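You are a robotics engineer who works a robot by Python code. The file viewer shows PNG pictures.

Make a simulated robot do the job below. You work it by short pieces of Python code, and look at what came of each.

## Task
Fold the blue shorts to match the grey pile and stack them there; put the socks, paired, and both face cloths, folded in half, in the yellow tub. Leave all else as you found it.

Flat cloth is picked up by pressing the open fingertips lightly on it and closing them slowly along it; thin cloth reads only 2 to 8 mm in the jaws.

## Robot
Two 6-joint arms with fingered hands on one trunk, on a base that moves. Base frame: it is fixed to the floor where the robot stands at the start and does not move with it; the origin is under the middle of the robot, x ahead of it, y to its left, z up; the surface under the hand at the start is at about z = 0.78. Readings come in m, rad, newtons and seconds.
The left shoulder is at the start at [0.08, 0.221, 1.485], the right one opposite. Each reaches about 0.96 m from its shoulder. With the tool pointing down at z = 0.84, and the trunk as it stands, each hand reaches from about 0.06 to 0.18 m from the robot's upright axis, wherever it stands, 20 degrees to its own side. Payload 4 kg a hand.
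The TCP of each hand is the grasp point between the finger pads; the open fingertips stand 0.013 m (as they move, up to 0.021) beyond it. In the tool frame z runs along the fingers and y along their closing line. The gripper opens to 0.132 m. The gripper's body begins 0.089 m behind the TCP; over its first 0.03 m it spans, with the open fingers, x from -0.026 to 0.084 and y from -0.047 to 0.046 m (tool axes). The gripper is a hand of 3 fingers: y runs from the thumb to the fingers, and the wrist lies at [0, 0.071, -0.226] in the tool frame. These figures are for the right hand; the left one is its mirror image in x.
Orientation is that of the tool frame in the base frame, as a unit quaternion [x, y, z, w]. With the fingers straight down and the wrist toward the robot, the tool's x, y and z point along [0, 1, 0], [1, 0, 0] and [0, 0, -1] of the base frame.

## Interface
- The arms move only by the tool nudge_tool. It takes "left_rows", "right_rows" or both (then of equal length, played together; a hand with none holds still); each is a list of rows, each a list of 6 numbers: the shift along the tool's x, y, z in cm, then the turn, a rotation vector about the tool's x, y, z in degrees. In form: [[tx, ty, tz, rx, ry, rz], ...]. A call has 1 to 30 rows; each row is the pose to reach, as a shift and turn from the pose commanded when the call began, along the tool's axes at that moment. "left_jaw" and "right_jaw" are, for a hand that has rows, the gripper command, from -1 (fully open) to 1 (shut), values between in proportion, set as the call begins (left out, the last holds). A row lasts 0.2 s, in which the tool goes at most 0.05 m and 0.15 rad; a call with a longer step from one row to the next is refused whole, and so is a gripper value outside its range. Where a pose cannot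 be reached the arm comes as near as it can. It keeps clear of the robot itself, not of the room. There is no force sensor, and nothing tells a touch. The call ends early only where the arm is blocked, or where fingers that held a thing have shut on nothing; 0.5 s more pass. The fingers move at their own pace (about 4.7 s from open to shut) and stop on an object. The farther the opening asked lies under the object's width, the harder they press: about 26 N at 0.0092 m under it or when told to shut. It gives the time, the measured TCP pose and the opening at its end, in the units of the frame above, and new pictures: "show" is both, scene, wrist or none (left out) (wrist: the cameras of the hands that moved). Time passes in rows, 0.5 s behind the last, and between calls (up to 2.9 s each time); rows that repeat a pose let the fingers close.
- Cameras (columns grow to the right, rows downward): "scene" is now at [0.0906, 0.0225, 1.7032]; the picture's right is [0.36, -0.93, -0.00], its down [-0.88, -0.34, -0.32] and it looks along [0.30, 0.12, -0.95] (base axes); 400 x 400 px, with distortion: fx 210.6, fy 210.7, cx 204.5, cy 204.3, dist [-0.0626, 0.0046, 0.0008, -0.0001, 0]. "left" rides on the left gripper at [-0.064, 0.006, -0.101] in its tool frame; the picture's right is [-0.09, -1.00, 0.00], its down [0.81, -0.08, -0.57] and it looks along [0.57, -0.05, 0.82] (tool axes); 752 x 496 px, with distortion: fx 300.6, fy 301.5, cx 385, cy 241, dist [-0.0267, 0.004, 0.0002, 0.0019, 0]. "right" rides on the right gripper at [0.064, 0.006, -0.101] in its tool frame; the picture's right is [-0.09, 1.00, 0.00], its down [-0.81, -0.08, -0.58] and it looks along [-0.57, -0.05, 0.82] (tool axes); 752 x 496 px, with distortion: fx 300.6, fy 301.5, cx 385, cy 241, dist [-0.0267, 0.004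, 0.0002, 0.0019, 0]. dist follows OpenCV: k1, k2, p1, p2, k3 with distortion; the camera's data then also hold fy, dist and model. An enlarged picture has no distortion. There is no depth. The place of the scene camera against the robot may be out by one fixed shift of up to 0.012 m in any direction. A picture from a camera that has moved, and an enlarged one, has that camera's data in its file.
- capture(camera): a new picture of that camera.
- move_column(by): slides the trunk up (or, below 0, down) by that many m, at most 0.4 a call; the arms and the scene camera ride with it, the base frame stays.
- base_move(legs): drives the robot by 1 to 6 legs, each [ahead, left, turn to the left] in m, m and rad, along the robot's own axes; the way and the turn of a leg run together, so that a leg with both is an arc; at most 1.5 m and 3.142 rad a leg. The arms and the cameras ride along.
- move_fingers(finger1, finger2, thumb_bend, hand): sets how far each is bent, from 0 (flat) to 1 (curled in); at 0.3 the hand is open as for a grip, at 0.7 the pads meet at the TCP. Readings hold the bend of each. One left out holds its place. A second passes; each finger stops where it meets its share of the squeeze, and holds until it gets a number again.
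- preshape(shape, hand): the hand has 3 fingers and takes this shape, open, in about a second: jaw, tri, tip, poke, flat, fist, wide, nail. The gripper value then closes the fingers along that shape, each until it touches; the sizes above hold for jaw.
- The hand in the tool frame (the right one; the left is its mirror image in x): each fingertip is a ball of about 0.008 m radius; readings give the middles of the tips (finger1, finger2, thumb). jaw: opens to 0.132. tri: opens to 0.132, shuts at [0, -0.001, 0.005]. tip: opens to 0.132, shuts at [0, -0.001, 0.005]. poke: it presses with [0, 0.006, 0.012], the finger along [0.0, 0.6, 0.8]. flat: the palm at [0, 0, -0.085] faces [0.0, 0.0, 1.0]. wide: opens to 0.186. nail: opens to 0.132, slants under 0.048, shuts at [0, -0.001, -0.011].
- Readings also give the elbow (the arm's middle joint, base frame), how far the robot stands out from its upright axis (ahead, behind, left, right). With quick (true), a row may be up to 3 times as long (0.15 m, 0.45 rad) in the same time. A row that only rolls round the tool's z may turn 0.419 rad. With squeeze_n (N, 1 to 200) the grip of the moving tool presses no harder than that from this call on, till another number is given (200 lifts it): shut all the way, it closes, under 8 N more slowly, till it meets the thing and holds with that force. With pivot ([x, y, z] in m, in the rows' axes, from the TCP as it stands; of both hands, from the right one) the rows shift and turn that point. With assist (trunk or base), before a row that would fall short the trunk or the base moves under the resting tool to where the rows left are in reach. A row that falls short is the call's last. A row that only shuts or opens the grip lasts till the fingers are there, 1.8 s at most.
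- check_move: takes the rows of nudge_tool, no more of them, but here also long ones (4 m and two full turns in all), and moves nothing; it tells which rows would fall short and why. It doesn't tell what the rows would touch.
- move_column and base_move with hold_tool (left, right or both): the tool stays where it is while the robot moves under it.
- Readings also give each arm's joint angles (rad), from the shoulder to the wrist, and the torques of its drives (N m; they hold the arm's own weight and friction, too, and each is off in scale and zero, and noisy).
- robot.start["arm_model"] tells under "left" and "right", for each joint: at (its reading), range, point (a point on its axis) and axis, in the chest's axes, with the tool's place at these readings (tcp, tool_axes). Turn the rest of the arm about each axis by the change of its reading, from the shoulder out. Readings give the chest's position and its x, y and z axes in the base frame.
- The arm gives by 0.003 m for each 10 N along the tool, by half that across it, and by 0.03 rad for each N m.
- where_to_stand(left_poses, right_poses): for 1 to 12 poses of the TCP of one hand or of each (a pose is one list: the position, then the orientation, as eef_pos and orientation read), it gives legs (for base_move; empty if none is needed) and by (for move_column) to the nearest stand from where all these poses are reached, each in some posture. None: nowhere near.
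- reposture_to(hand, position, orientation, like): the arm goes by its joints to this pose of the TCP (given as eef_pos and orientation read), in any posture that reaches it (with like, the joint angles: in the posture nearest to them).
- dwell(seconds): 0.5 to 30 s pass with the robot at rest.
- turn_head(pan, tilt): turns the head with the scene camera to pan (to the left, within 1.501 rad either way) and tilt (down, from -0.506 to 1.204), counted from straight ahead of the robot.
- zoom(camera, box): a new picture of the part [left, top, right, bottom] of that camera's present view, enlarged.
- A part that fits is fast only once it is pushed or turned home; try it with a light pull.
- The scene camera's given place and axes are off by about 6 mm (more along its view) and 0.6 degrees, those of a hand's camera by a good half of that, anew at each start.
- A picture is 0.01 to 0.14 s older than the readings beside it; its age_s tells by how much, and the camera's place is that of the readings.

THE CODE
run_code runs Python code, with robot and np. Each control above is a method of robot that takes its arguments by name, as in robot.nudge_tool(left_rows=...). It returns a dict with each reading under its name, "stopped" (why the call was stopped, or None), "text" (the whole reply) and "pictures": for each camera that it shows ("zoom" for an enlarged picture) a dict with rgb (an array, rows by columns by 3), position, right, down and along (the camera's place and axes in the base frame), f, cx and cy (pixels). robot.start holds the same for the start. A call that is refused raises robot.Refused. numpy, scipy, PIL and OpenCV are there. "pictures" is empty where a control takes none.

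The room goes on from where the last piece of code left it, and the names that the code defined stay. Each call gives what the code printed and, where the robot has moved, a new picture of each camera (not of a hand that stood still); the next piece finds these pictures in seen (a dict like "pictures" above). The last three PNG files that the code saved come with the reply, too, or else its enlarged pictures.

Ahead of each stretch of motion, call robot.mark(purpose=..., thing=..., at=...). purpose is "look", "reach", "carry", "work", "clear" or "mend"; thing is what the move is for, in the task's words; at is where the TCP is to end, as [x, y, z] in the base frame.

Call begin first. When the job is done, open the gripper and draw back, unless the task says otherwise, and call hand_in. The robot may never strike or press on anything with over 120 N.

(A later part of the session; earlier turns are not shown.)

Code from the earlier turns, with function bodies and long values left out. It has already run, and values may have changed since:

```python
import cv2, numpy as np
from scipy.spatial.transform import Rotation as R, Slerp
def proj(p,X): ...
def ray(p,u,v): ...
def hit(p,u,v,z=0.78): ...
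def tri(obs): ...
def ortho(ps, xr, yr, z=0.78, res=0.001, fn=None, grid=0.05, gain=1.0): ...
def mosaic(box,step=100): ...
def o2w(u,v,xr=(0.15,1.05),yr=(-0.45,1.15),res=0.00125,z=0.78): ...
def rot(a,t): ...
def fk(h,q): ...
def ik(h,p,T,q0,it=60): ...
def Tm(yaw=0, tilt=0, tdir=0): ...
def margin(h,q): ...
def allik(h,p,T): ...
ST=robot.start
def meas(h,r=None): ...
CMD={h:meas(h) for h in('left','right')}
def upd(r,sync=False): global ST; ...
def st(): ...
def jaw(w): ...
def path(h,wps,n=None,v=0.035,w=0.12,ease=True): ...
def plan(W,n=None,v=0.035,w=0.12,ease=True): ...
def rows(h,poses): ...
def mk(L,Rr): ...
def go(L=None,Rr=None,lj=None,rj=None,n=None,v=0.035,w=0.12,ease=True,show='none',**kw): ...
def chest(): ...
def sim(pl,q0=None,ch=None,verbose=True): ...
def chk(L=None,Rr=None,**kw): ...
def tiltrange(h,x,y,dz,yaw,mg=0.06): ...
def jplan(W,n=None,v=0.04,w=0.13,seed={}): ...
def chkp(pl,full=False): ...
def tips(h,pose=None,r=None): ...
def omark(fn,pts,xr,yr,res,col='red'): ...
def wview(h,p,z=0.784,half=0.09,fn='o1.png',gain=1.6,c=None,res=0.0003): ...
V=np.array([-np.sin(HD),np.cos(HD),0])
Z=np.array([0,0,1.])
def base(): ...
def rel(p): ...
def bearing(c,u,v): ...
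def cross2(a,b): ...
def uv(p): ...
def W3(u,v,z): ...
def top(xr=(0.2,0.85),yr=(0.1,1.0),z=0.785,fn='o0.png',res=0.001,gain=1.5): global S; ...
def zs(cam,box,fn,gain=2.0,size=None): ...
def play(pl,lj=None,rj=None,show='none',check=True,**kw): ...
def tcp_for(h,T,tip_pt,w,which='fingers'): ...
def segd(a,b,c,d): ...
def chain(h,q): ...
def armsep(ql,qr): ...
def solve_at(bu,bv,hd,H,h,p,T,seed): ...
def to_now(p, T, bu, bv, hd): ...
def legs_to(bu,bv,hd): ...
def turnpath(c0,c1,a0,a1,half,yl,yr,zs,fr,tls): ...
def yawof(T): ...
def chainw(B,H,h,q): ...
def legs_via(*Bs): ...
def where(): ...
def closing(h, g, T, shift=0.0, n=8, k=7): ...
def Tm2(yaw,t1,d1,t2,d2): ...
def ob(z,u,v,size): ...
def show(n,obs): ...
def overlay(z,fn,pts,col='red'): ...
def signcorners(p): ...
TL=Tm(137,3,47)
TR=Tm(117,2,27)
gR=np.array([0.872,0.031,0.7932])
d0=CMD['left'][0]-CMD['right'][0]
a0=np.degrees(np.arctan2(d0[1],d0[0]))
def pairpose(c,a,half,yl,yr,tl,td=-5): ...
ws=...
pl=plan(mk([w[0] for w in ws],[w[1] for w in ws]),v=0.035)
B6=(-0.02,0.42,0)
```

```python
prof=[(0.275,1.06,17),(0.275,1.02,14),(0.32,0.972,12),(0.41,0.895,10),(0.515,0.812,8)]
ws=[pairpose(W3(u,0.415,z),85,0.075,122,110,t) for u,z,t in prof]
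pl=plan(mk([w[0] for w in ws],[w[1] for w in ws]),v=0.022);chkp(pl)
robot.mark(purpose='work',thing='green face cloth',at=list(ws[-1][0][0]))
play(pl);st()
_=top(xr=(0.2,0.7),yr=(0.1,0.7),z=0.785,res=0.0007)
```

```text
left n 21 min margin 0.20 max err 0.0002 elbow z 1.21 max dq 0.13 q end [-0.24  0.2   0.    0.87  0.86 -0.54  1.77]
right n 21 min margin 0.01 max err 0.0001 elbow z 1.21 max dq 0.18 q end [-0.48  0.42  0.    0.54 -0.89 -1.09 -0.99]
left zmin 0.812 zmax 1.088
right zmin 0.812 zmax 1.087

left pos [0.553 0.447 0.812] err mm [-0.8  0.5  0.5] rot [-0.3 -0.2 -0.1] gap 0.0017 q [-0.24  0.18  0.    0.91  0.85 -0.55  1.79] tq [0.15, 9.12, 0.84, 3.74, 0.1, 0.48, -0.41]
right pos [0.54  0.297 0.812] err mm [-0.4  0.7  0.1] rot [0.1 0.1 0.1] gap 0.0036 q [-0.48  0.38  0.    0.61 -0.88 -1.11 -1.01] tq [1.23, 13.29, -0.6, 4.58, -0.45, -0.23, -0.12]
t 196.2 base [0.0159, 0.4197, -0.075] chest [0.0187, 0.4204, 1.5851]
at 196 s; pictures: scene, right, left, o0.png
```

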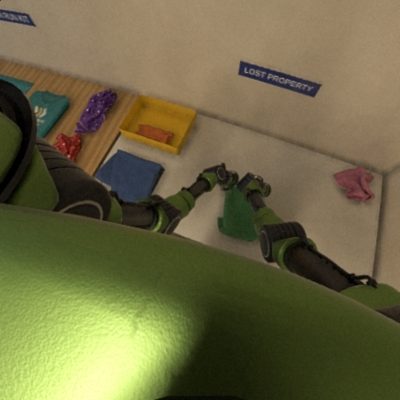

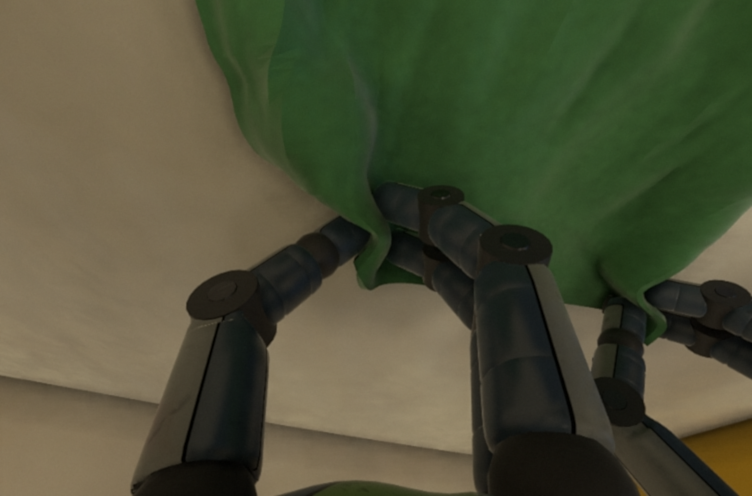

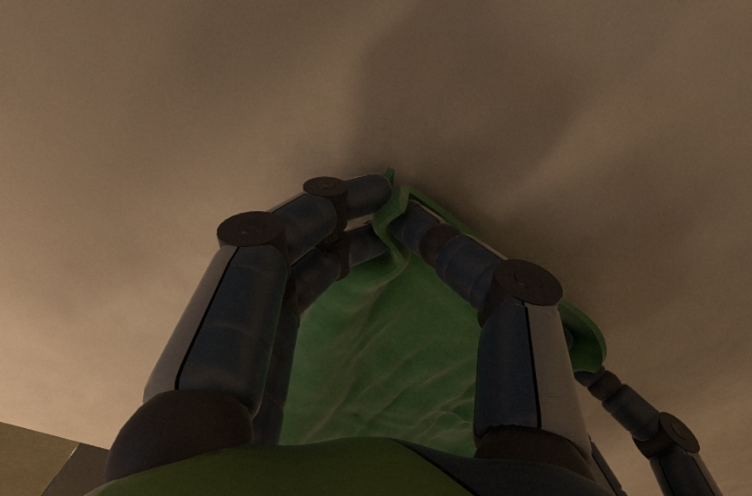

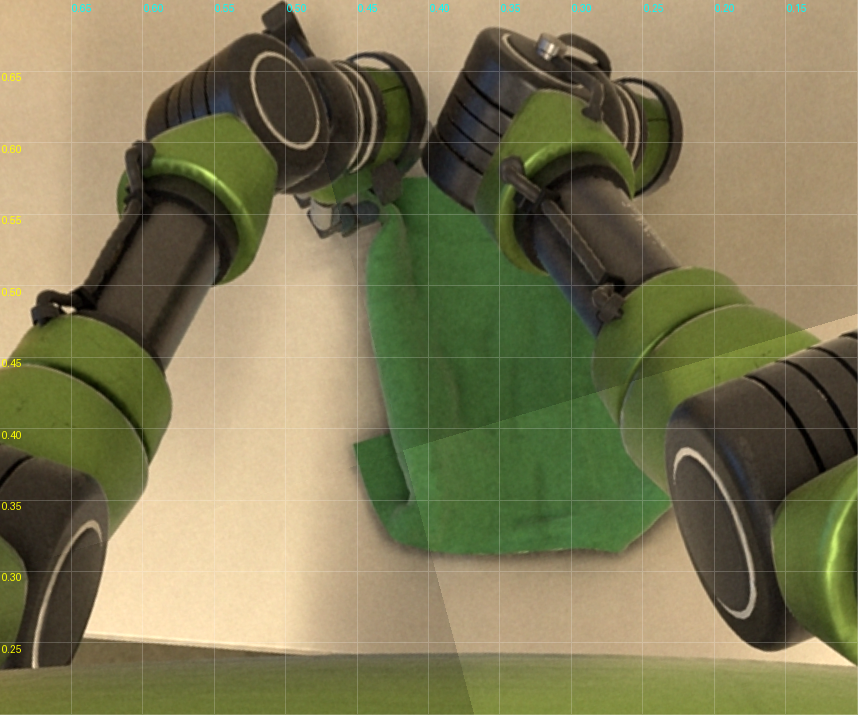

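```python
robot.mark(purpose='clear',thing='green face cloth',at=list(W3(0.42,0.60,0.93)))
pL=CMD['left'][0].copy();pR=CMD['right'][0].copy()
pl=plan(mk([(pL+0.006*V,None)],[(pR-0.01*V,None)]),n=7)
sv=dict(CMD);CMD['left']=pl['left'][-1];CMD['right']=pl['right'][-1]
p2=plan(mk([(pL+0.02*V+0.05*Z,None),(W3(0.43,0.61,0.93),Tm(158,0))],[(pR-0.025*V+0.05*Z,None),(W3(0.43,0.21,0.93),Tm(165,0))]),v=0.035)
CMD.update(sv);pl={h:pl[h]+p2[h] for h in pl};chkp(pl)
play(pl,lj=jaw(0.055),rj=jaw(0.055));st()
_=top(xr=(0.2,0.7),yr=(0.1,0.7),z=0.785,res=0.0007)
```

```text
left n 19 min margin 0.22 max err 0.0002 elbow z 1.21 max dq 0.17 q end [-0.03 -0.2   0.    1.72  0.23 -0.85  2.78]
right n 19 min margin 0.21 max err 0.0002 elbow z 1.21 max dq 0.22 q end [-0.08 -0.2   0.    1.72 -0.22 -0.85 -2.8 ]
left zmin 0.812 zmax 0.930
right zmin 0.812 zmax 0.930

left pos [0.478 0.572 0.93 ] err mm [-0.  -0.4 -0.3] rot [-0.3  0.1 -0. ] gap 0.0549 q [-0.03 -0.2   0.    1.73  0.24 -0.86  2.78] tq [-0.7, 4.34, 0.53, 4.64, -0.05, 0.35, 0.03]
right pos [0.446 0.174 0.93 ] err mm [-0.3  0.4  0. ] rot [ 0. -0.  0.] gap 0.0551 q [-0.08 -0.21  0.    1.74 -0.22 -0.85 -2.79] tq [0.56, 3.31, -0.65, 8.36, 0.13, 0.46, -0.07]
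t 201.2 base [0.0159, 0.4197, -0.075] chest [0.0175, 0.4202, 1.5851]
at 201 s; pictures: scene, right, left, o0.png
```

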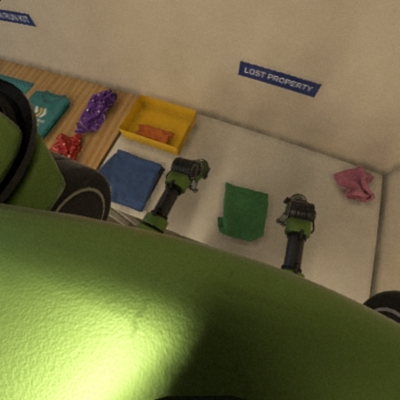

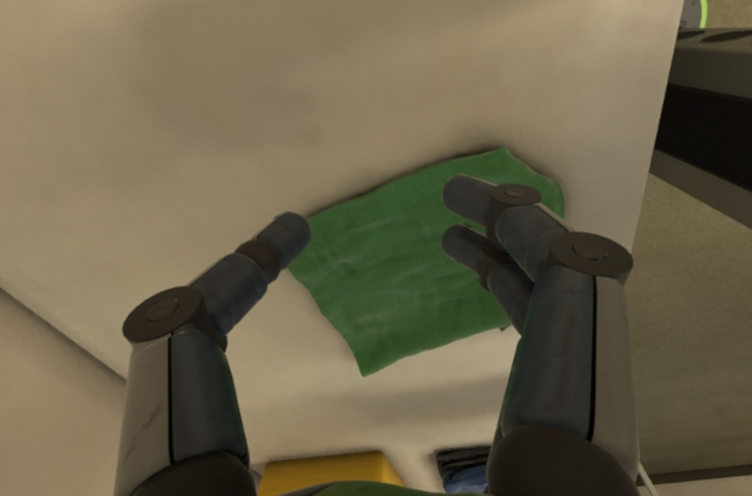

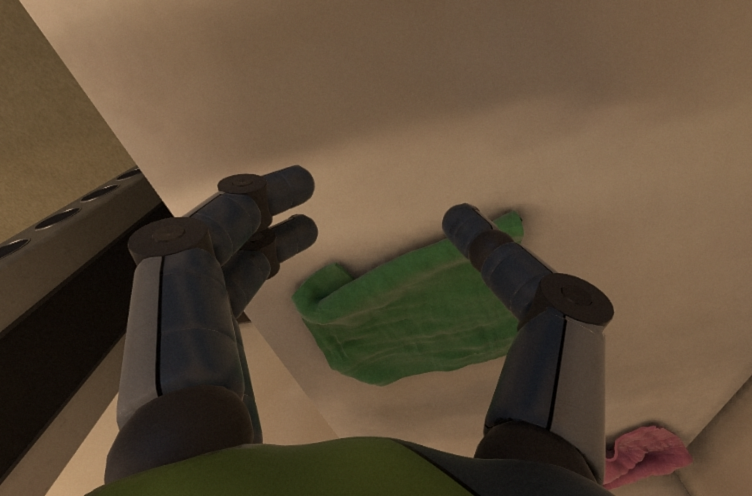

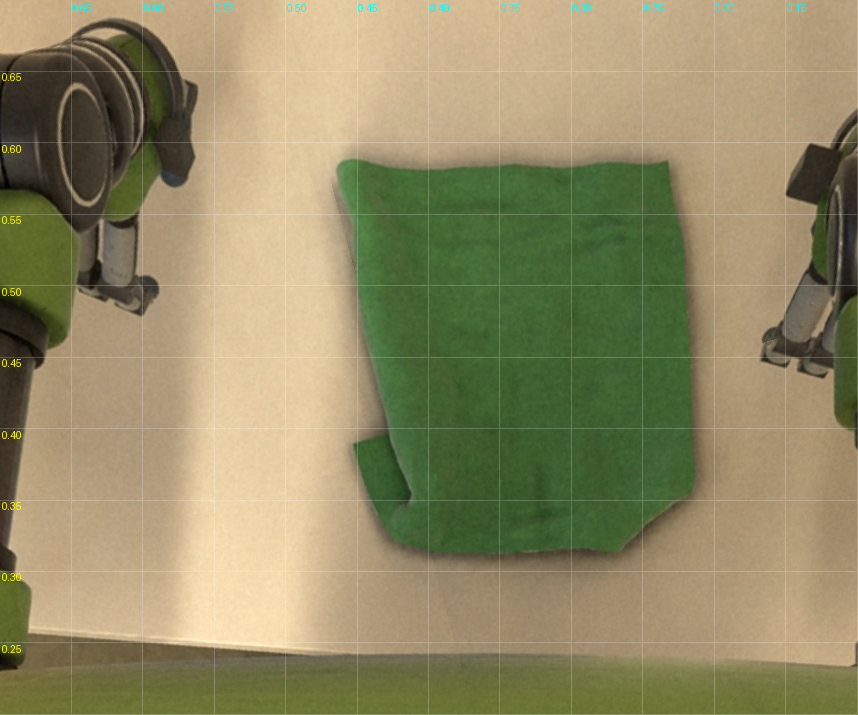

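```python
zs('left',[270,190,540,390],'z1.png',3.0,1100);zs('scene',[205,195,265,255],'z3.png',2.4,900);zs('right',[420,120,620,260],'z2.png',2.0,900)
```

```text
at 201 s; pictures: z1.png, z3.png, z2.png
```

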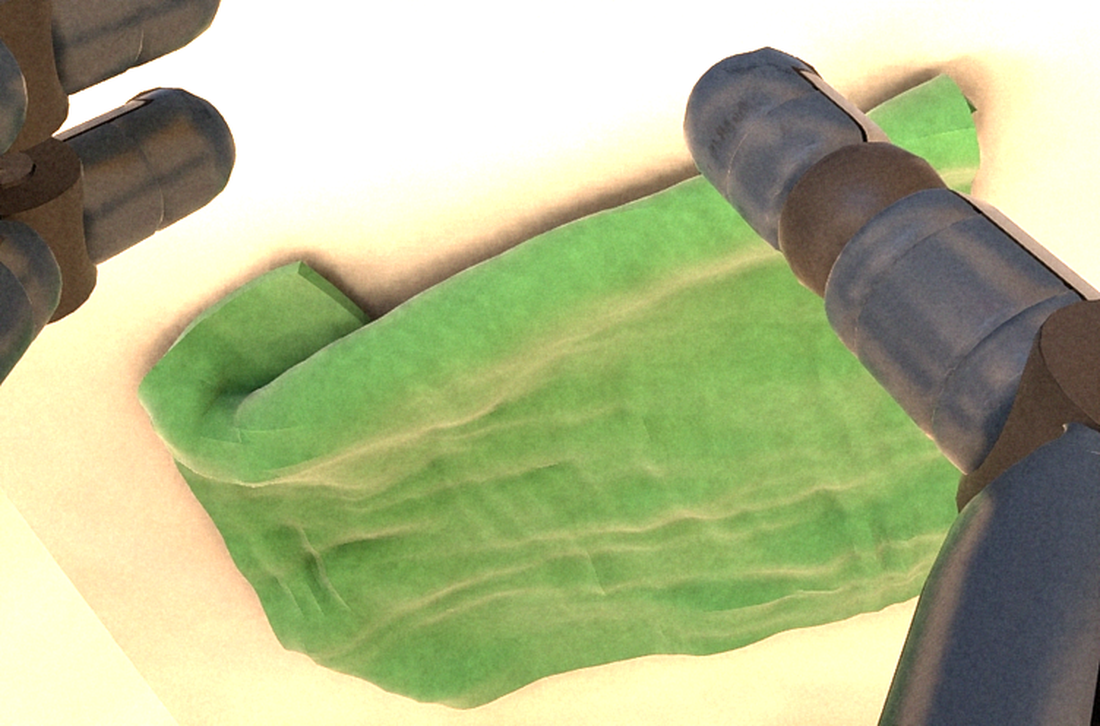

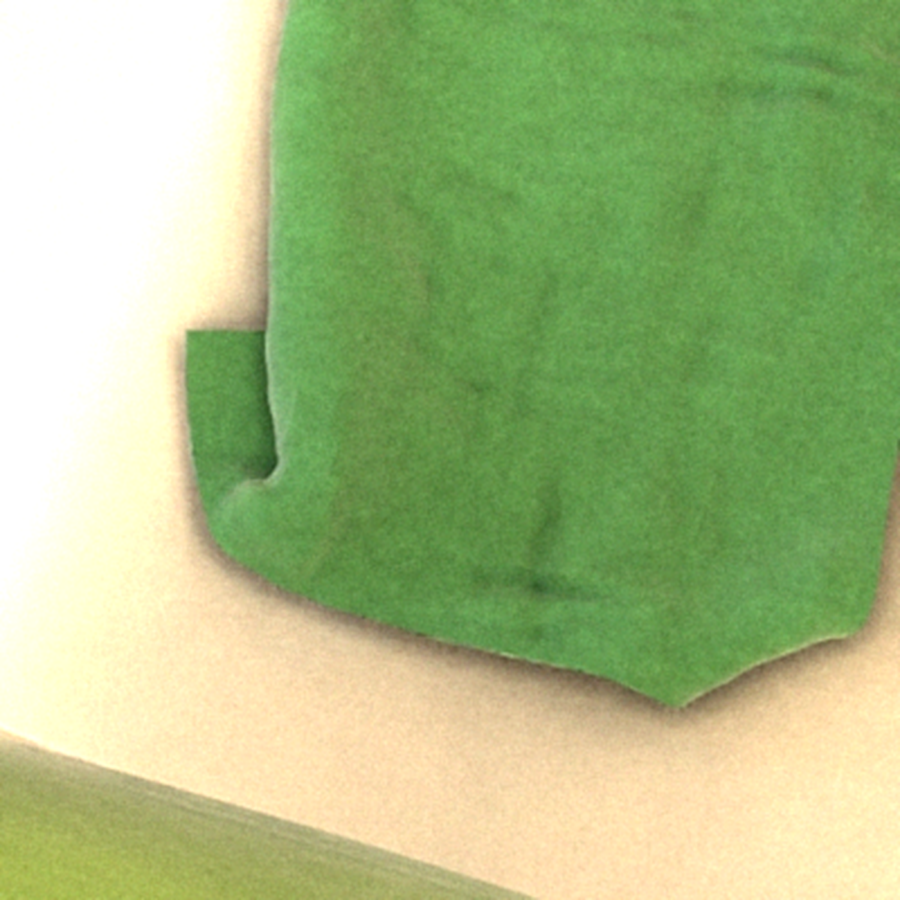

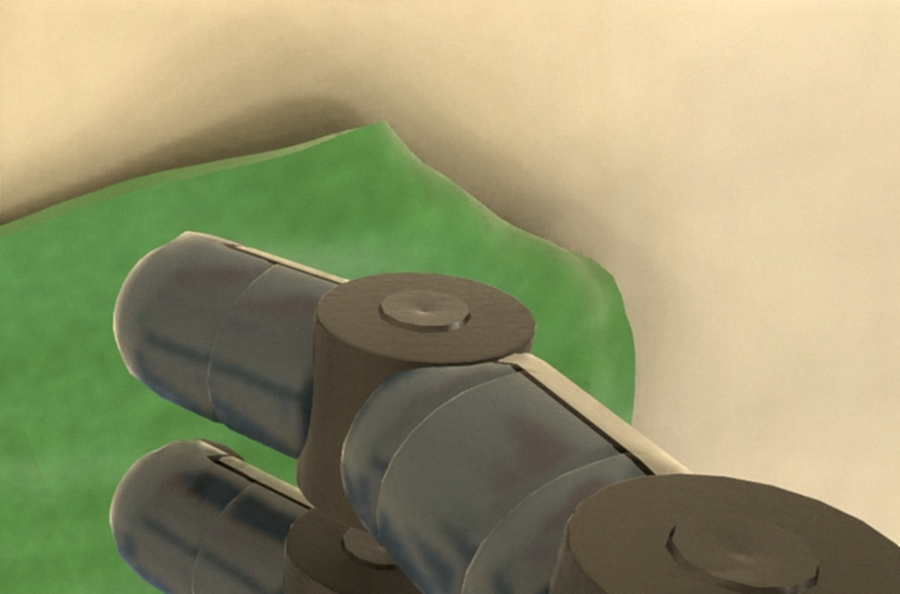

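```python
TR=Tm(172);gR=np.array([0.448,0.258,0.7948])
def Tl(y): return Tm(y,15,y+180)
w=0.055
a=tcp_for('left',Tl(100),[0.370,0.440,0.7905],w)
robot.mark(purpose='mend',thing='green face cloth',at=list(a))
pl=plan(mk([(a+[0.01,0.03,0.05],Tl(108)),(a+0.012*Z,Tl(100)),(a,Tl(100))],[(gR+[0,-0.02,0.06],TR),(gR+0.014*Z,TR),(gR,TR)]),v=0.025);chkp(pl)
play(pl);st();print(tips('left'))
zs('left',[200,80,560,320],'z1.png',3.0,1100)
```

```text
left n 12 min margin 0.27 max err 0.0000 elbow z 1.21 max dq 0.16 q end [-0.32 -0.14  0.    1.18  1.19 -0.84  1.38]
right n 12 min margin 0.21 max err 0.0001 elbow z 1.21 max dq 0.11 q end [-0.32 -0.04  0.    1.13 -0.52 -0.5  -2.37]
left zmin 0.805 zmax 0.929
right zmin 0.795 zmax 0.930

left pos [0.375 0.408 0.806] err mm [-0.7  0.1  1.3] rot [ 0.1 -0.1  0.1] gap 0.0545 q [-0.32 -0.15  0.    1.2   1.19 -0.83  1.39] tq [-0.24, 3.58, 0.32, 3.42, 0.27, -0.07, -0.08]
right pos [0.447 0.259 0.796] err mm [-0.8  0.7  1.3] rot [-0.2  0.2 -0.3] gap 0.0551 q [-0.33 -0.05  0.    1.16 -0.53 -0.51 -2.36] tq [0.93, 5.02, -1.55, 4.13, 0.21, 0.57, -0.13]
t 204.0 base [0.016, 0.4197, -0.075] chest [0.017, 0.4204, 1.5853]
[[0.381 0.442 0.792]
 [0.358 0.437 0.792]
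 [0.381 0.372 0.811]]
at 204 s; pictures: scene, right, left, z1.png
```

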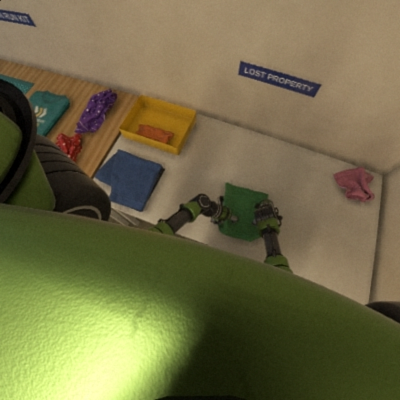

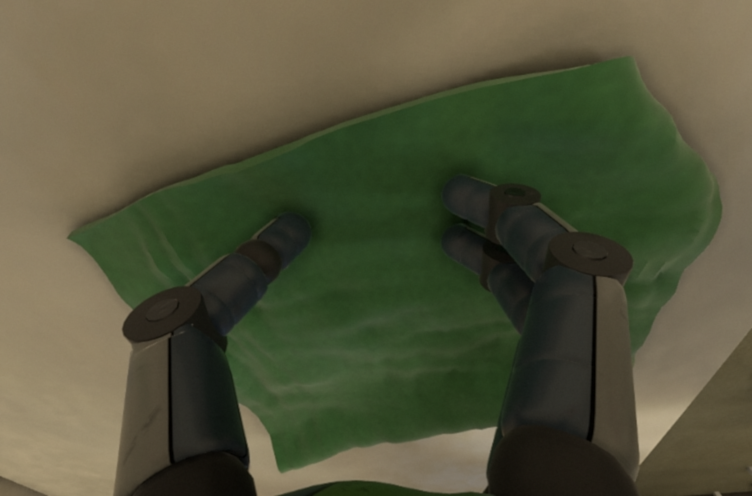

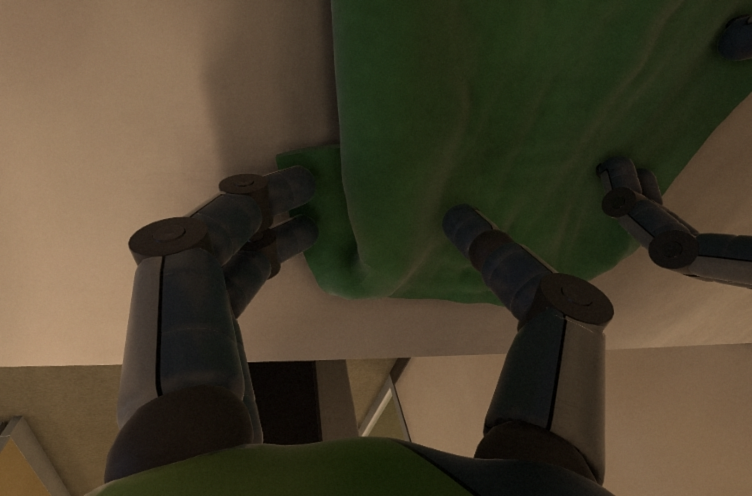

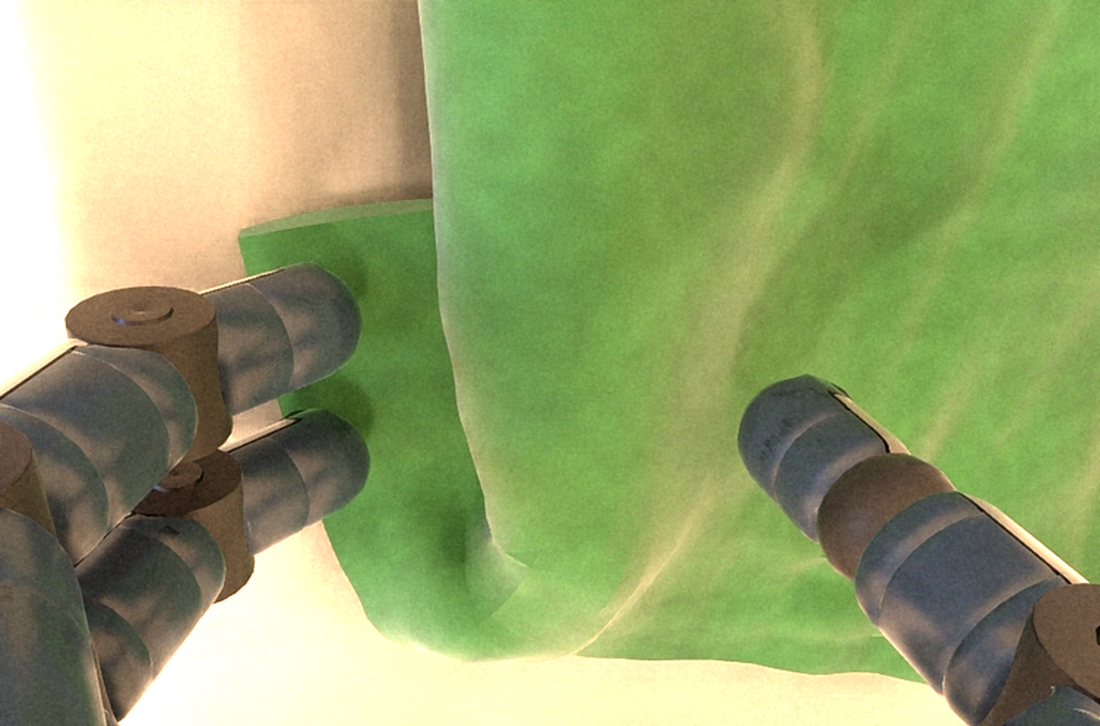

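```python
zc=0.7893
wl=[(tcp_for('left',Tl(y),[x_,y_,zc],w),Tl(y)) for x_,y_,y in((0.368,0.446,102),(0.352,0.472,118),(0.322,0.492,138))]
wr=[(gR-0.001*Z,TR)]*3
pl=plan(mk(wl,wr),v=0.010,w=0.09);chkp(pl)
play(pl);st()
_=top(xr=(0.2,0.7),yr=(0.1,0.7),z=0.785,res=0.0007)
```

```text
left n 10 min margin 0.78 max err 0.0002 elbow z 1.21 max dq 0.10 q end [-0.43 -0.37  0.    1.36  1.36 -0.19  1.66]
right n 10 min margin 0.63 max err 0.0001 elbow z 1.21 max dq 0.03 q end [-0.32 -0.03  0.    1.13 -0.53 -0.49 -2.37]
left zmin 0.803 zmax 0.804
right zmin 0.794 zmax 0.794

left pos [0.347 0.47  0.805] err mm [ 0.8 -0.2  1.7] rot [ 0.1  0.2 -0. ] gap 0.0543 q [-0.44 -0.38  0.    1.38  1.31 -0.19  1.71] tq [-0.45, -3.19, 0.18, 1.11, -0.32, -0.05, -0.05]
right pos [0.448 0.259 0.796] err mm [-0.5  0.8  2.1] rot [-0.1  0.3 -0.3] gap 0.0549 q [-0.33 -0.04  0.    1.15 -0.53 -0.51 -2.37] tq [-0.06, 4.12, -1.13, 3.41, 0.19, 0.55, 0.11]
t 206.6 base [0.016, 0.4197, -0.075] chest [0.0162, 0.4202, 1.5851]
at 207 s; pictures: scene, left, o0.png
```

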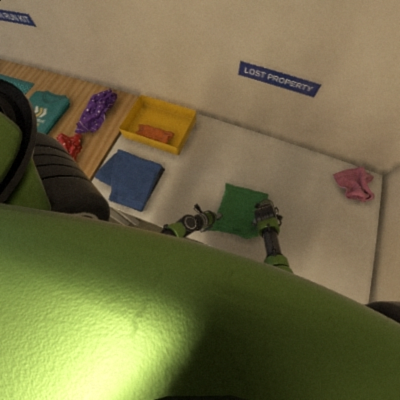

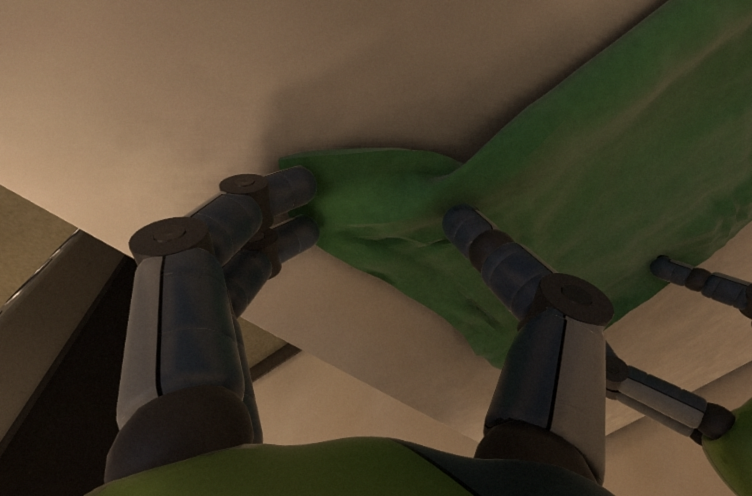

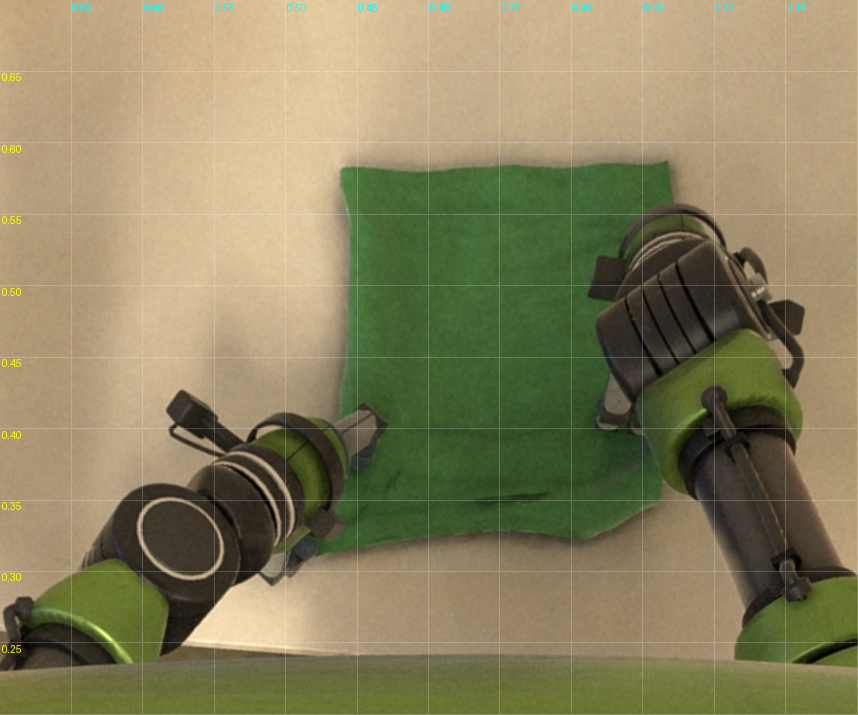

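```python
B7=(0.03,0.55,-20)
gL=np.array([0.555,0.370,0.7935]);gR=np.array([0.357,0.373,0.7935]);TL=Tm(86);TR=Tm(90)
hl=to_now(gL+0.07*Z,TL,*B7);hr=to_now(gR+0.07*Z,TR,*B7);print(hl[0],hr[0])
pl=plan(mk([(CMD['left'][0]+[0.005,0,0.045],Tm(135,10,315)),hl],[(CMD['right'][0]+[0,0,0.045],Tm(168)),hr]),v=0.035);chkp(pl)
print(min(armsep(*[sim({h:pl[h][:i]},verbose=False)[h] for h in('left','right')]) for i in range(1,len(pl['left'])+1,2)))
robot.mark(purpose='reach',thing='green face cloth',at=list(gL))
play(pl,lj=jaw(0.055),rj=jaw(0.055))
r=upd(robot.base_move(legs=legs_via(B7)),True);where()
_=top(xr=(0.2,0.7),yr=(0.1,0.7),z=0.785,res=0.0007)
wview('left',robot.capture(camera='left')['pictures']['left'],z=0.786,half=0.17,gain=2.6,res=0.0005);wview('right',robot.capture(camera='right')['pictures']['right'],z=0.786,half=0.17,fn='o2.png',res=0.0005,gain=1.8)
```

```text
[0.527 0.422 0.863] [0.341 0.356 0.863]
left n 12 min margin 0.66 max err 0.0001 elbow z 1.21 max dq 0.34 q end [-0.27  0.19  0.    1.09  0.7  -0.95  1.88]
right n 12 min margin 0.38 max err 0.0000 elbow z 1.21 max dq 0.15 q end [-0.84 -0.07  0.    1.4  -0.63 -1.63 -1.11]
left zmin 0.819 zmax 0.863
right zmin 0.810 zmax 0.864

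0.14338160755206955
base [0.03  0.554] -20.5 H 1.5851 L [0.521 0.412] 0.864 R [0.323 0.399] 0.864
at 211 s; pictures: scene, right, left, o0.png, o1.png, o2.png
```

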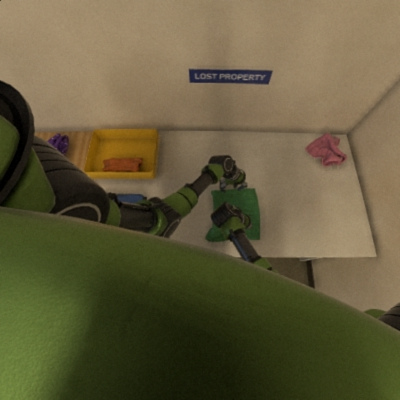

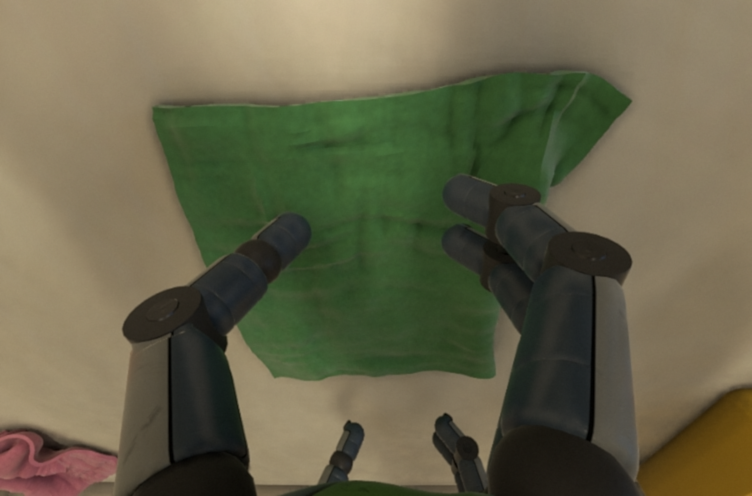

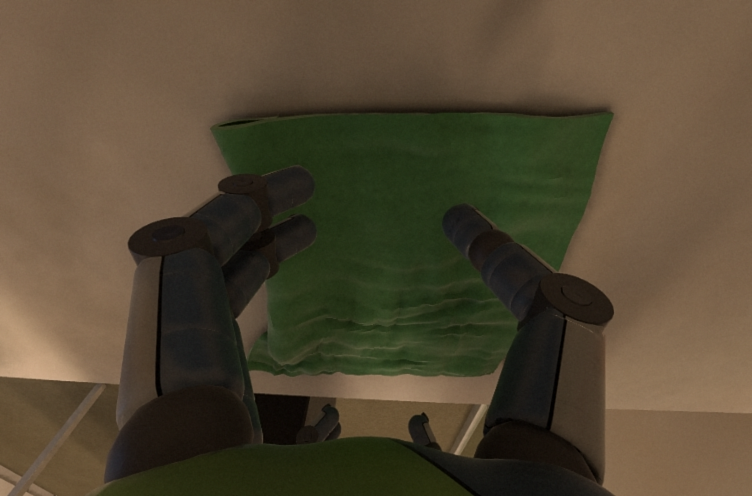

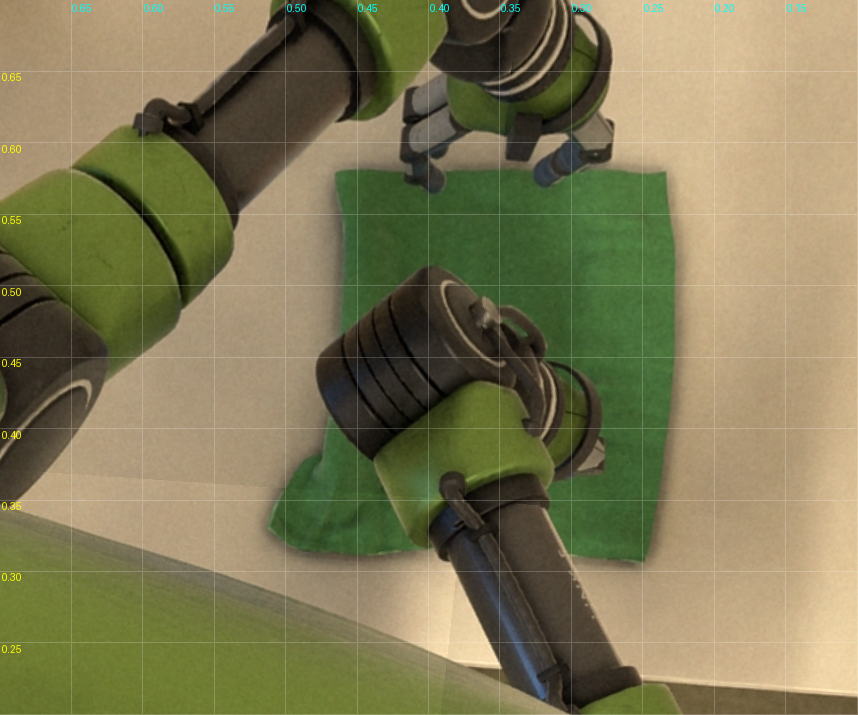

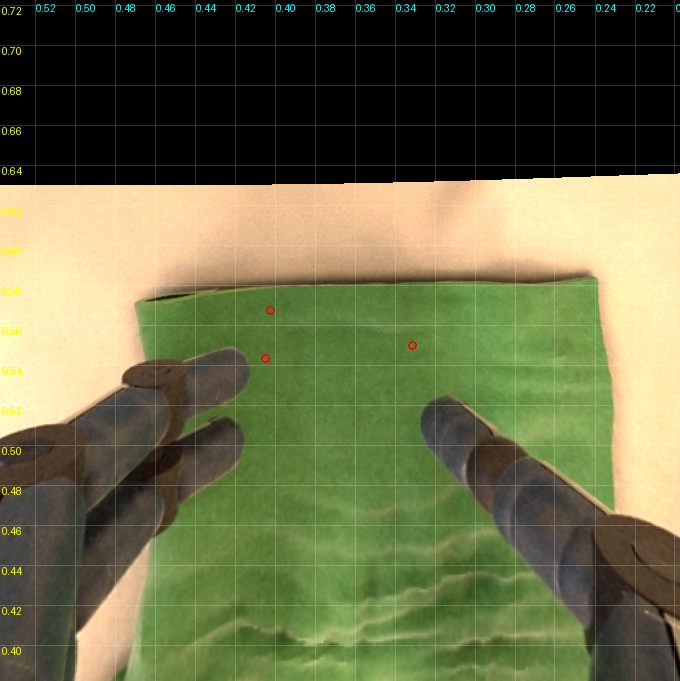

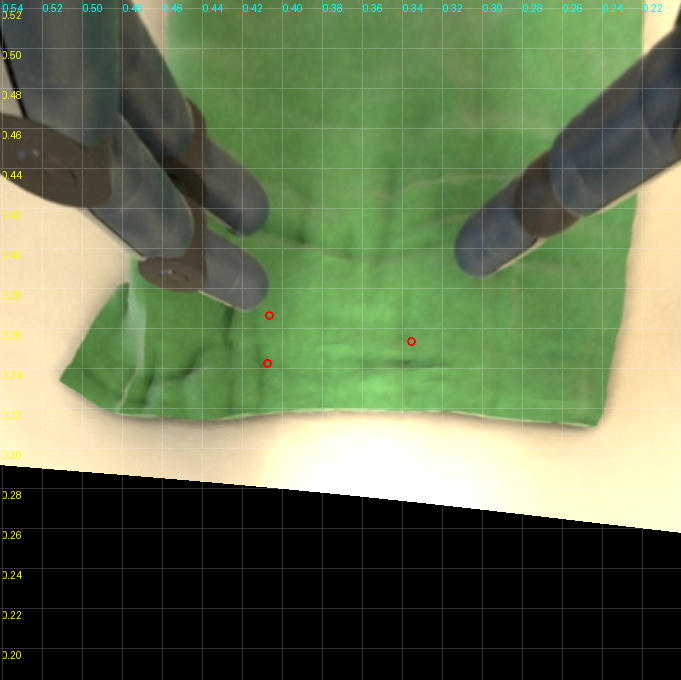

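```python
gL=np.array([0.552,0.374,0.7932]);gR=np.array([0.351,0.379,0.7932]);TL=Tm(88);TR=Tm(90)
go([(gL+0.015*Z,TL),(gL,TL)],[(gR+0.015*Z,TR),(gR,TR)],lj=jaw(0.052),rj=jaw(0.052),v=0.016);st()
play({'left':[(gL,TL)]*2,'right':[(gR,TR)]*2},lj=1,rj=1);st();print(ST['left_fingertips'],ST['right_fingertips'])
```

```text
left pos [0.555 0.375 0.796] err mm [2.8 0.8 3.3] rot [0.  0.1 0.1] gap 0.053 q [-0.26  0.3   0.    0.71  0.86 -0.73  1.66] tq [-0.92, 7.41, 0.65, 1.55, -0.11, 0.24, -0.29]
right pos [0.353 0.381 0.796] err mm [1.8 2.1 2.4] rot [-0.  -0.1 -0.2] gap 0.0524 q [-0.87  0.01  0.    1.09 -0.62 -1.46 -0.94] tq [1.39, 5.48, -0.81, 3.1, 0.2, 0.48, -0.03]
t 213.1 base [0.0737, 0.546, -0.441] chest [0.0758, 0.5464, 1.5854]
left pos [0.555 0.374 0.796] err mm [3.3 0.3 2.9] rot [-0.1  0.   0.1] gap 0.0034 q [-0.26  0.29  0.    0.72  0.86 -0.73  1.65] tq [-0.67, 6.91, 0.51, 1.33, 0.01, 0.12, -0.11]
right pos [0.354 0.381 0.796] err mm [2.7 2.3 2.6] rot [-0.  -0.1 -0.2] gap 0.0023 q [-0.88  0.01  0.    1.09 -0.62 -1.47 -0.94] tq [0.46, 4.1, -1.01, 3.37, 0.2, -0.01, -0.15]
t 216.8 base [0.0738, 0.5459, -0.441] chest [0.0767, 0.5462, 1.585]
[[-0.0123, 0.0066, 0.0044], [0.0118, 0.0057, 0.0053], [0.0005, -0.0103, 0.0036]] [[0.012, 0.0093, 0.0042], [-0.012, 0.0065, 0.0057], [-0.0005, -0.0091, 0.0033]]
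at 217 s; pictures: scene, right, left
```

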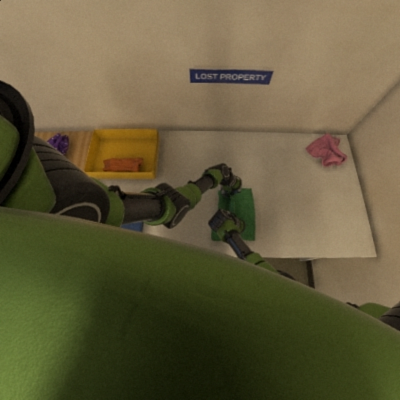

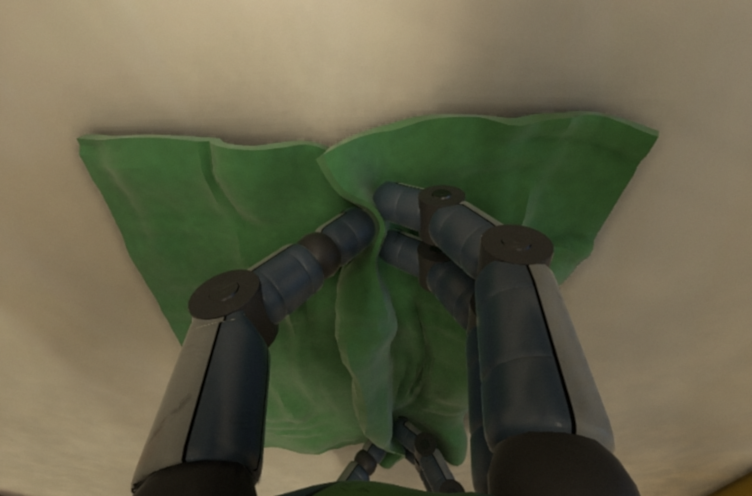

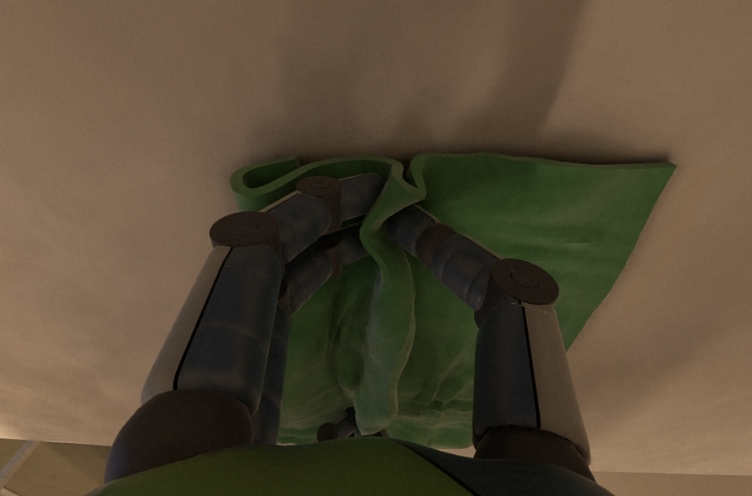

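```python
sl=[0,0.3,0,1.2,0.2,-0.6,2.8];sr=[-0.4,0.3,0,1.2,-0.4,-0.6,-2.4]
B8=(0.13,0.80,6)
for H in(1.485,1.44):
  for u,z,tl in((0.80,1.0,30),(0.885,0.99,42),(0.885,0.935,45),(0.84,0.895,43),(0.79,0.85,38),(0.752,0.815,30)):
    ql,el=solve_at(*B8,H,'left',W3(u,1.085,z),Tm(166,tl,-5),sl);qr,er=solve_at(*B8,H,'right',W3(u,0.884,z),Tm(172,tl,-5),sr)
    print(H,u,z,tl,'e %.3f %.3f m %.2f %.2f sep %.3f'%(el,er,margin('left',ql),margin('right',qr),armsep(ql,qr)),ql.round(2),qr.round(2))
```

```text
1.485 0.8 1.0 30 e 0.000 0.000 m 0.40 0.88 sep 0.201 [ 0.05  0.19  0.    1.59  0.44 -0.63  2.6 ] [-0.54  0.32  0.    1.41 -0.92 -0.85 -2.12]
1.485 0.885 0.99 42 e 0.000 0.000 m 0.99 1.00 sep 0.201 [ 0.03  0.34  0.    1.23  1.01 -0.29  2.01] [-0.48  0.47  0.    1.03 -1.42 -0.63 -1.62]
1.485 0.885 0.935 45 e 0.000 0.000 m 0.90 0.69 sep 0.201 [ 0.04  0.37  0.    1.    1.96 -0.27  1.03] [-0.49  0.54  0.    0.73 -1.83 -0.65 -1.15]
1.485 0.84 0.895 43 e 0.000 0.000 m 0.86 0.73 sep 0.201 [ 0.05  0.27  0.    1.04  2.   -0.28  0.99] [-0.53  0.45  0.    0.77 -1.81 -0.69 -1.13]
1.485 0.79 0.85 38 e 0.000 0.000 m 1.00 0.76 sep 0.201 [ 0.06  0.18  0.    1.08  1.86 -0.28  1.11] [-0.58  0.38  0.    0.79 -1.71 -0.72 -1.17]
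1.485 0.752 0.815 30 e 0.000 0.000 m 1.07 0.78 sep 0.201 [ 0.07  0.14  0.    1.1   1.41 -0.27  1.55] [-0.61  0.34  0.    0.81 -1.5  -0.7  -1.32]
1.44 0.8 1.0 30 e 0.000 0.000 m 0.32 0.75 sep 0.201 [ 0.05  0.21  0.    1.7   0.38 -0.74  2.68] [-0.54  0.34  0.    1.52 -0.84 -0.93 -2.25]
1.44 0.885 0.99 42 e 0.000 0.000 m 0.68 1.15 sep 0.201 [ 0.04  0.34  0.    1.37  0.72 -0.38  2.32] [-0.48  0.46  0.    1.19 -1.23 -0.66 -1.85]
1.44 0.885 0.935 45 e 0.000 0.000 m 1.15 0.94 sep 0.201 [ 0.04  0.33  0.    1.19  1.38 -0.25  1.63] [-0.49  0.47  0.    0.97 -1.59 -0.63 -1.45]
1.44 0.84 0.895 43 e 0.000 0.000 m 1.21 0.98 sep 0.201 [ 0.05  0.23  0.    1.24  1.45 -0.26  1.55] [-0.53  0.38  0.    1.02 -1.58 -0.67 -1.42]
1.44 0.79 0.85 38 e 0.000 0.000 m 1.25 1.01 sep 0.201 [ 0.06  0.13  0.    1.28  1.32 -0.28  1.67] [-0.58  0.3   0.    1.05 -1.5  -0.71 -1.45]
1.44 0.752 0.815 30 e 0.000 0.000 m 0.97 1.03 sep 0.201 [ 0.07  0.09  0.    1.31  0.95 -0.33  2.03] [-0.61  0.27  0.    1.07 -1.3  -0.73 -1.59]
at 217 s; pictures: none, as the robot has not moved
```

```python
eL=to_now(W3(0.80,1.085,1.135),Tm(166,28,-5),*B8);eR=to_now(W3(0.80,0.884,1.135),Tm(172,28,-5),*B8)
c0=(CMD['left'][0]+CMD['right'][0])/2;c1=(eL[0]+eR[0])/2;d0=CMD['left'][0]-CMD['right'][0];d1=eL[0]-eR[0]
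a0=np.degrees(np.arctan2(d0[1],d0[0]));a1=np.degrees(np.arctan2(d1[1],d1[0]));print(a0,a1,uv(eL[0]),uv(eR[0]))
def liftturn(eL,eR,zs,fr):
    wl=[];wr=[];half=np.linalg.norm(d0)/2
    sL=Slerp([0,1],R.from_matrix([CMD['left'][1],eL[1]]));sR=Slerp([0,1],R.from_matrix([CMD['right'][1],eR[1]]))
    for z,f in zip(zs,fr):
        a=np.radians(a0+(a1-a0)*f);d=np.array([np.cos(a),np.sin(a),0]);c=c0+(c1-c0)*f;c[2]=z
        wl.append((c+half*d,sL(f).as_matrix()));wr.append((c-half*d,sR(f).as_matrix()))
    return wl,wr
wl,wr=liftturn(eL,eR,[0.86,0.94,1.02,1.08,1.12,1.135],[0,0.05,0.25,0.5,0.75,1])
pl=plan(mk(wl,wr),v=0.032,w=0.1);chkp(pl)
robot.mark(purpose='carry',thing='green face cloth',at=list(W3(0.752,1.085,0.815)))
play(pl);st()
r=upd(robot.base_move(legs=legs_via(B8)),True);where()
r=upd(robot.move_column(by=-0.145),True);where();st()
zs('scene',[130,70,270,210],'z3.png',2.0,900)
```

```text
-1.4249742725154246 58.732561234730696 [0.756 0.505] [0.666 0.326]
left n 19 min margin 0.31 max err 0.0002 elbow z 1.22 max dq 0.19 q end [ 0.04  0.22  0.    1.68  0.36 -0.76  2.69]
right n 19 min margin 0.21 max err 0.0002 elbow z 1.21 max dq 0.14 q end [-0.53  0.34  0.    1.5  -0.81 -0.94 -2.26]
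left zmin 0.806 zmax 1.135
right zmin 0.806 zmax 1.135

left pos [0.796 0.444 1.134] err mm [ 1.5  2.2 -1.2] rot [-0.  -0.1 -0. ] gap 0.003 q [ 0.05  0.2   0.    1.7   0.36 -0.77  2.69] tq [-0.58, 9.97, 0.73, 5.75, 0.01, 0.75, -0.09]
right pos [0.692 0.272 1.135] err mm [2.3 2.5 0.5] rot [ 0.  -0.   0.1] gap 0.0017 q [-0.54  0.33  0.    1.53 -0.81 -0.95 -2.26] tq [0.65, 14.97, -0.76, 7.84, -0.13, 0.91, -0.15]
t 222.0 base [0.0738, 0.5459, -0.441] chest [0.0795, 0.5456, 1.585]
base [0.134 0.8  ] 6.0 H 1.5851 L [0.799 1.084] 1.134 R [0.799 0.884] 1.135
base [0.134 0.8  ] 6.0 H 1.4405 L [0.799 1.085] 0.99 R [0.799 0.885] 0.991
left pos [0.886 1.016 0.99 ] err mm [0. 0. 0.] rot [0. 0. 0.] gap 0.003 q [ 0.04  0.2   0.    1.7   0.36 -0.77  2.69] tq [-0.33, 10.16, 0.59, 4.92, 0.14, 0.72, -0.13]
right pos [0.869 0.817 0.991] err mm [0. 0. 0.] rot [0. 0. 0.] gap 0.0017 q [-0.54  0.33  0.    1.53 -0.82 -0.95 -2.26] tq [0.77, 14.1, -0.67, 7.84, -0.36, 0.83, -0.08]
t 227.7 base [0.1989, 0.7867, 0.022] chest [0.1989, 0.7876, 1.4405]
at 228 s; pictures: scene, right, left, z3.png
```

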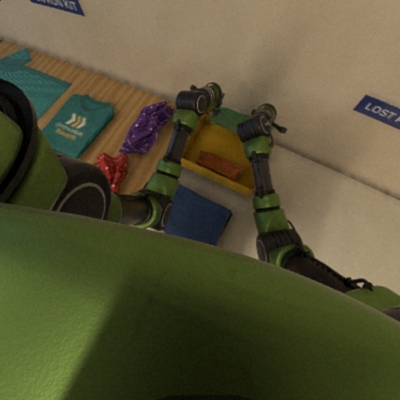

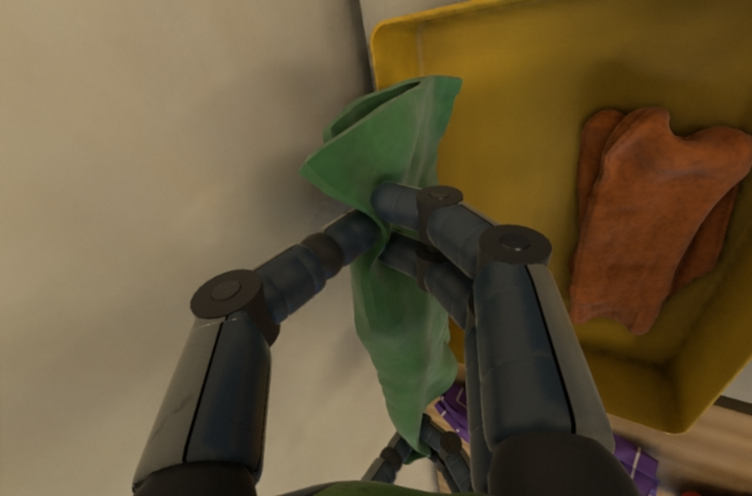

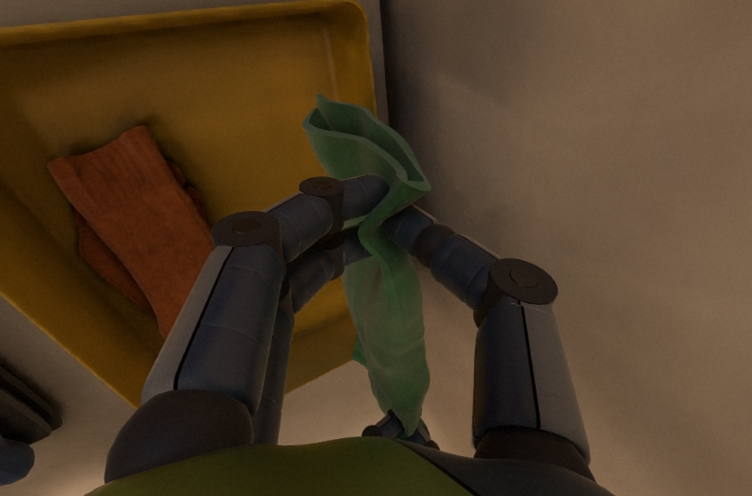

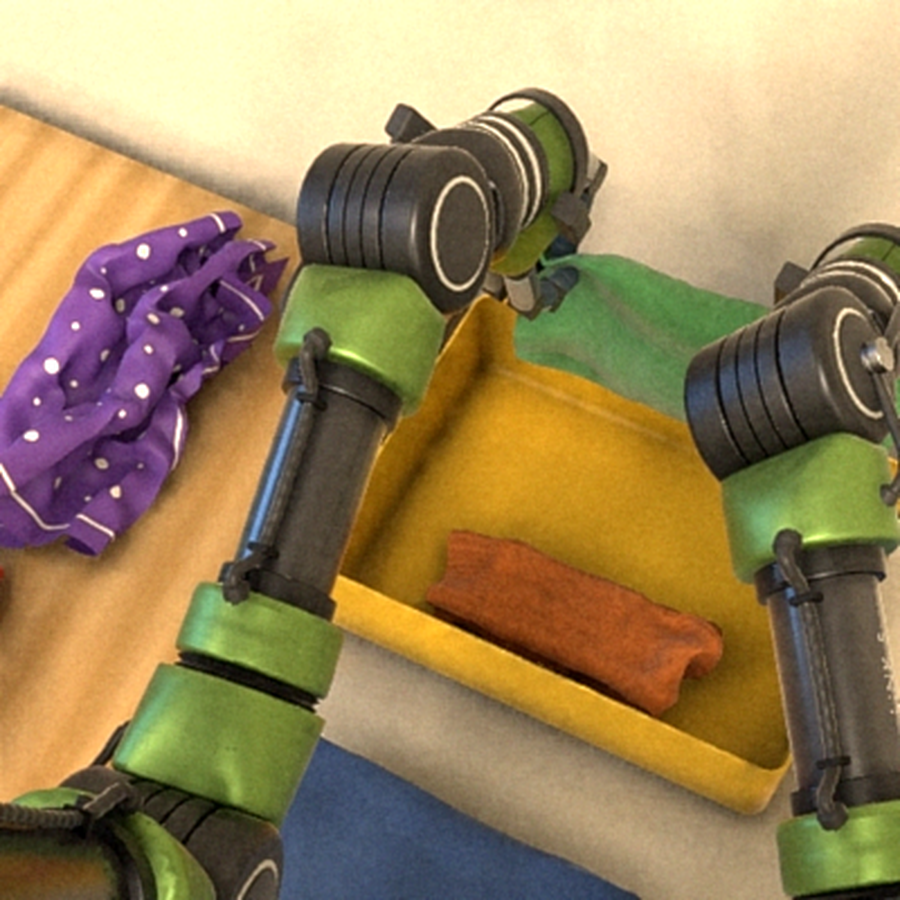

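```python
prof=[(0.850,0.98,33),(0.853,0.945,36),(0.842,0.91,37),(0.808,0.882,36),(0.778,0.85,33),(0.747,0.817,30)]
wl=[(W3(u,1.086,z),Tm(166,t,-5)) for u,z,t in prof];wr=[(W3(u,0.885,z),Tm(172,t,-5)) for u,z,t in prof]
pl=plan(mk(wl,wr),v=0.016);chkp(pl)
play(pl);st()
_=top(xr=(0.6,1.0),yr=(0.68,1.2),z=0.79,res=0.0006)
```

```text
left n 18 min margin 0.32 max err 0.0002 elbow z 1.07 max dq 0.10 q end [ 0.07  0.07  0.    1.34  0.93 -0.34  2.05]
right n 18 min margin 0.75 max err 0.0002 elbow z 1.09 max dq 0.11 q end [-0.62  0.25  0.    1.11 -1.28 -0.74 -1.61]
left zmin 0.817 zmax 0.989
right zmin 0.817 zmax 0.990

left pos [0.834 1.023 0.817] err mm [ 0.7  1.7 -0.5] rot [-0.  -0.  -0.1] gap 0.0029 q [ 0.08  0.06  0.    1.36  0.94 -0.35  2.04] tq [0.22, 8.79, 0.31, 5.44, 0.21, 0.44, -0.27]
right pos [0.818 0.821 0.817] err mm [ 0.6  0.1 -0.3] rot [-0.  -0.1 -0.1] gap 0.0017 q [-0.62  0.24  0.    1.13 -1.28 -0.75 -1.61] tq [0.54, 12.65, -0.4, 7.4, -0.37, 0.15, -0.05]
t 232.8 base [0.1989, 0.7867, 0.022] chest [0.1985, 0.7876, 1.4404]
at 233 s; pictures: scene, right, left, o0.png
```

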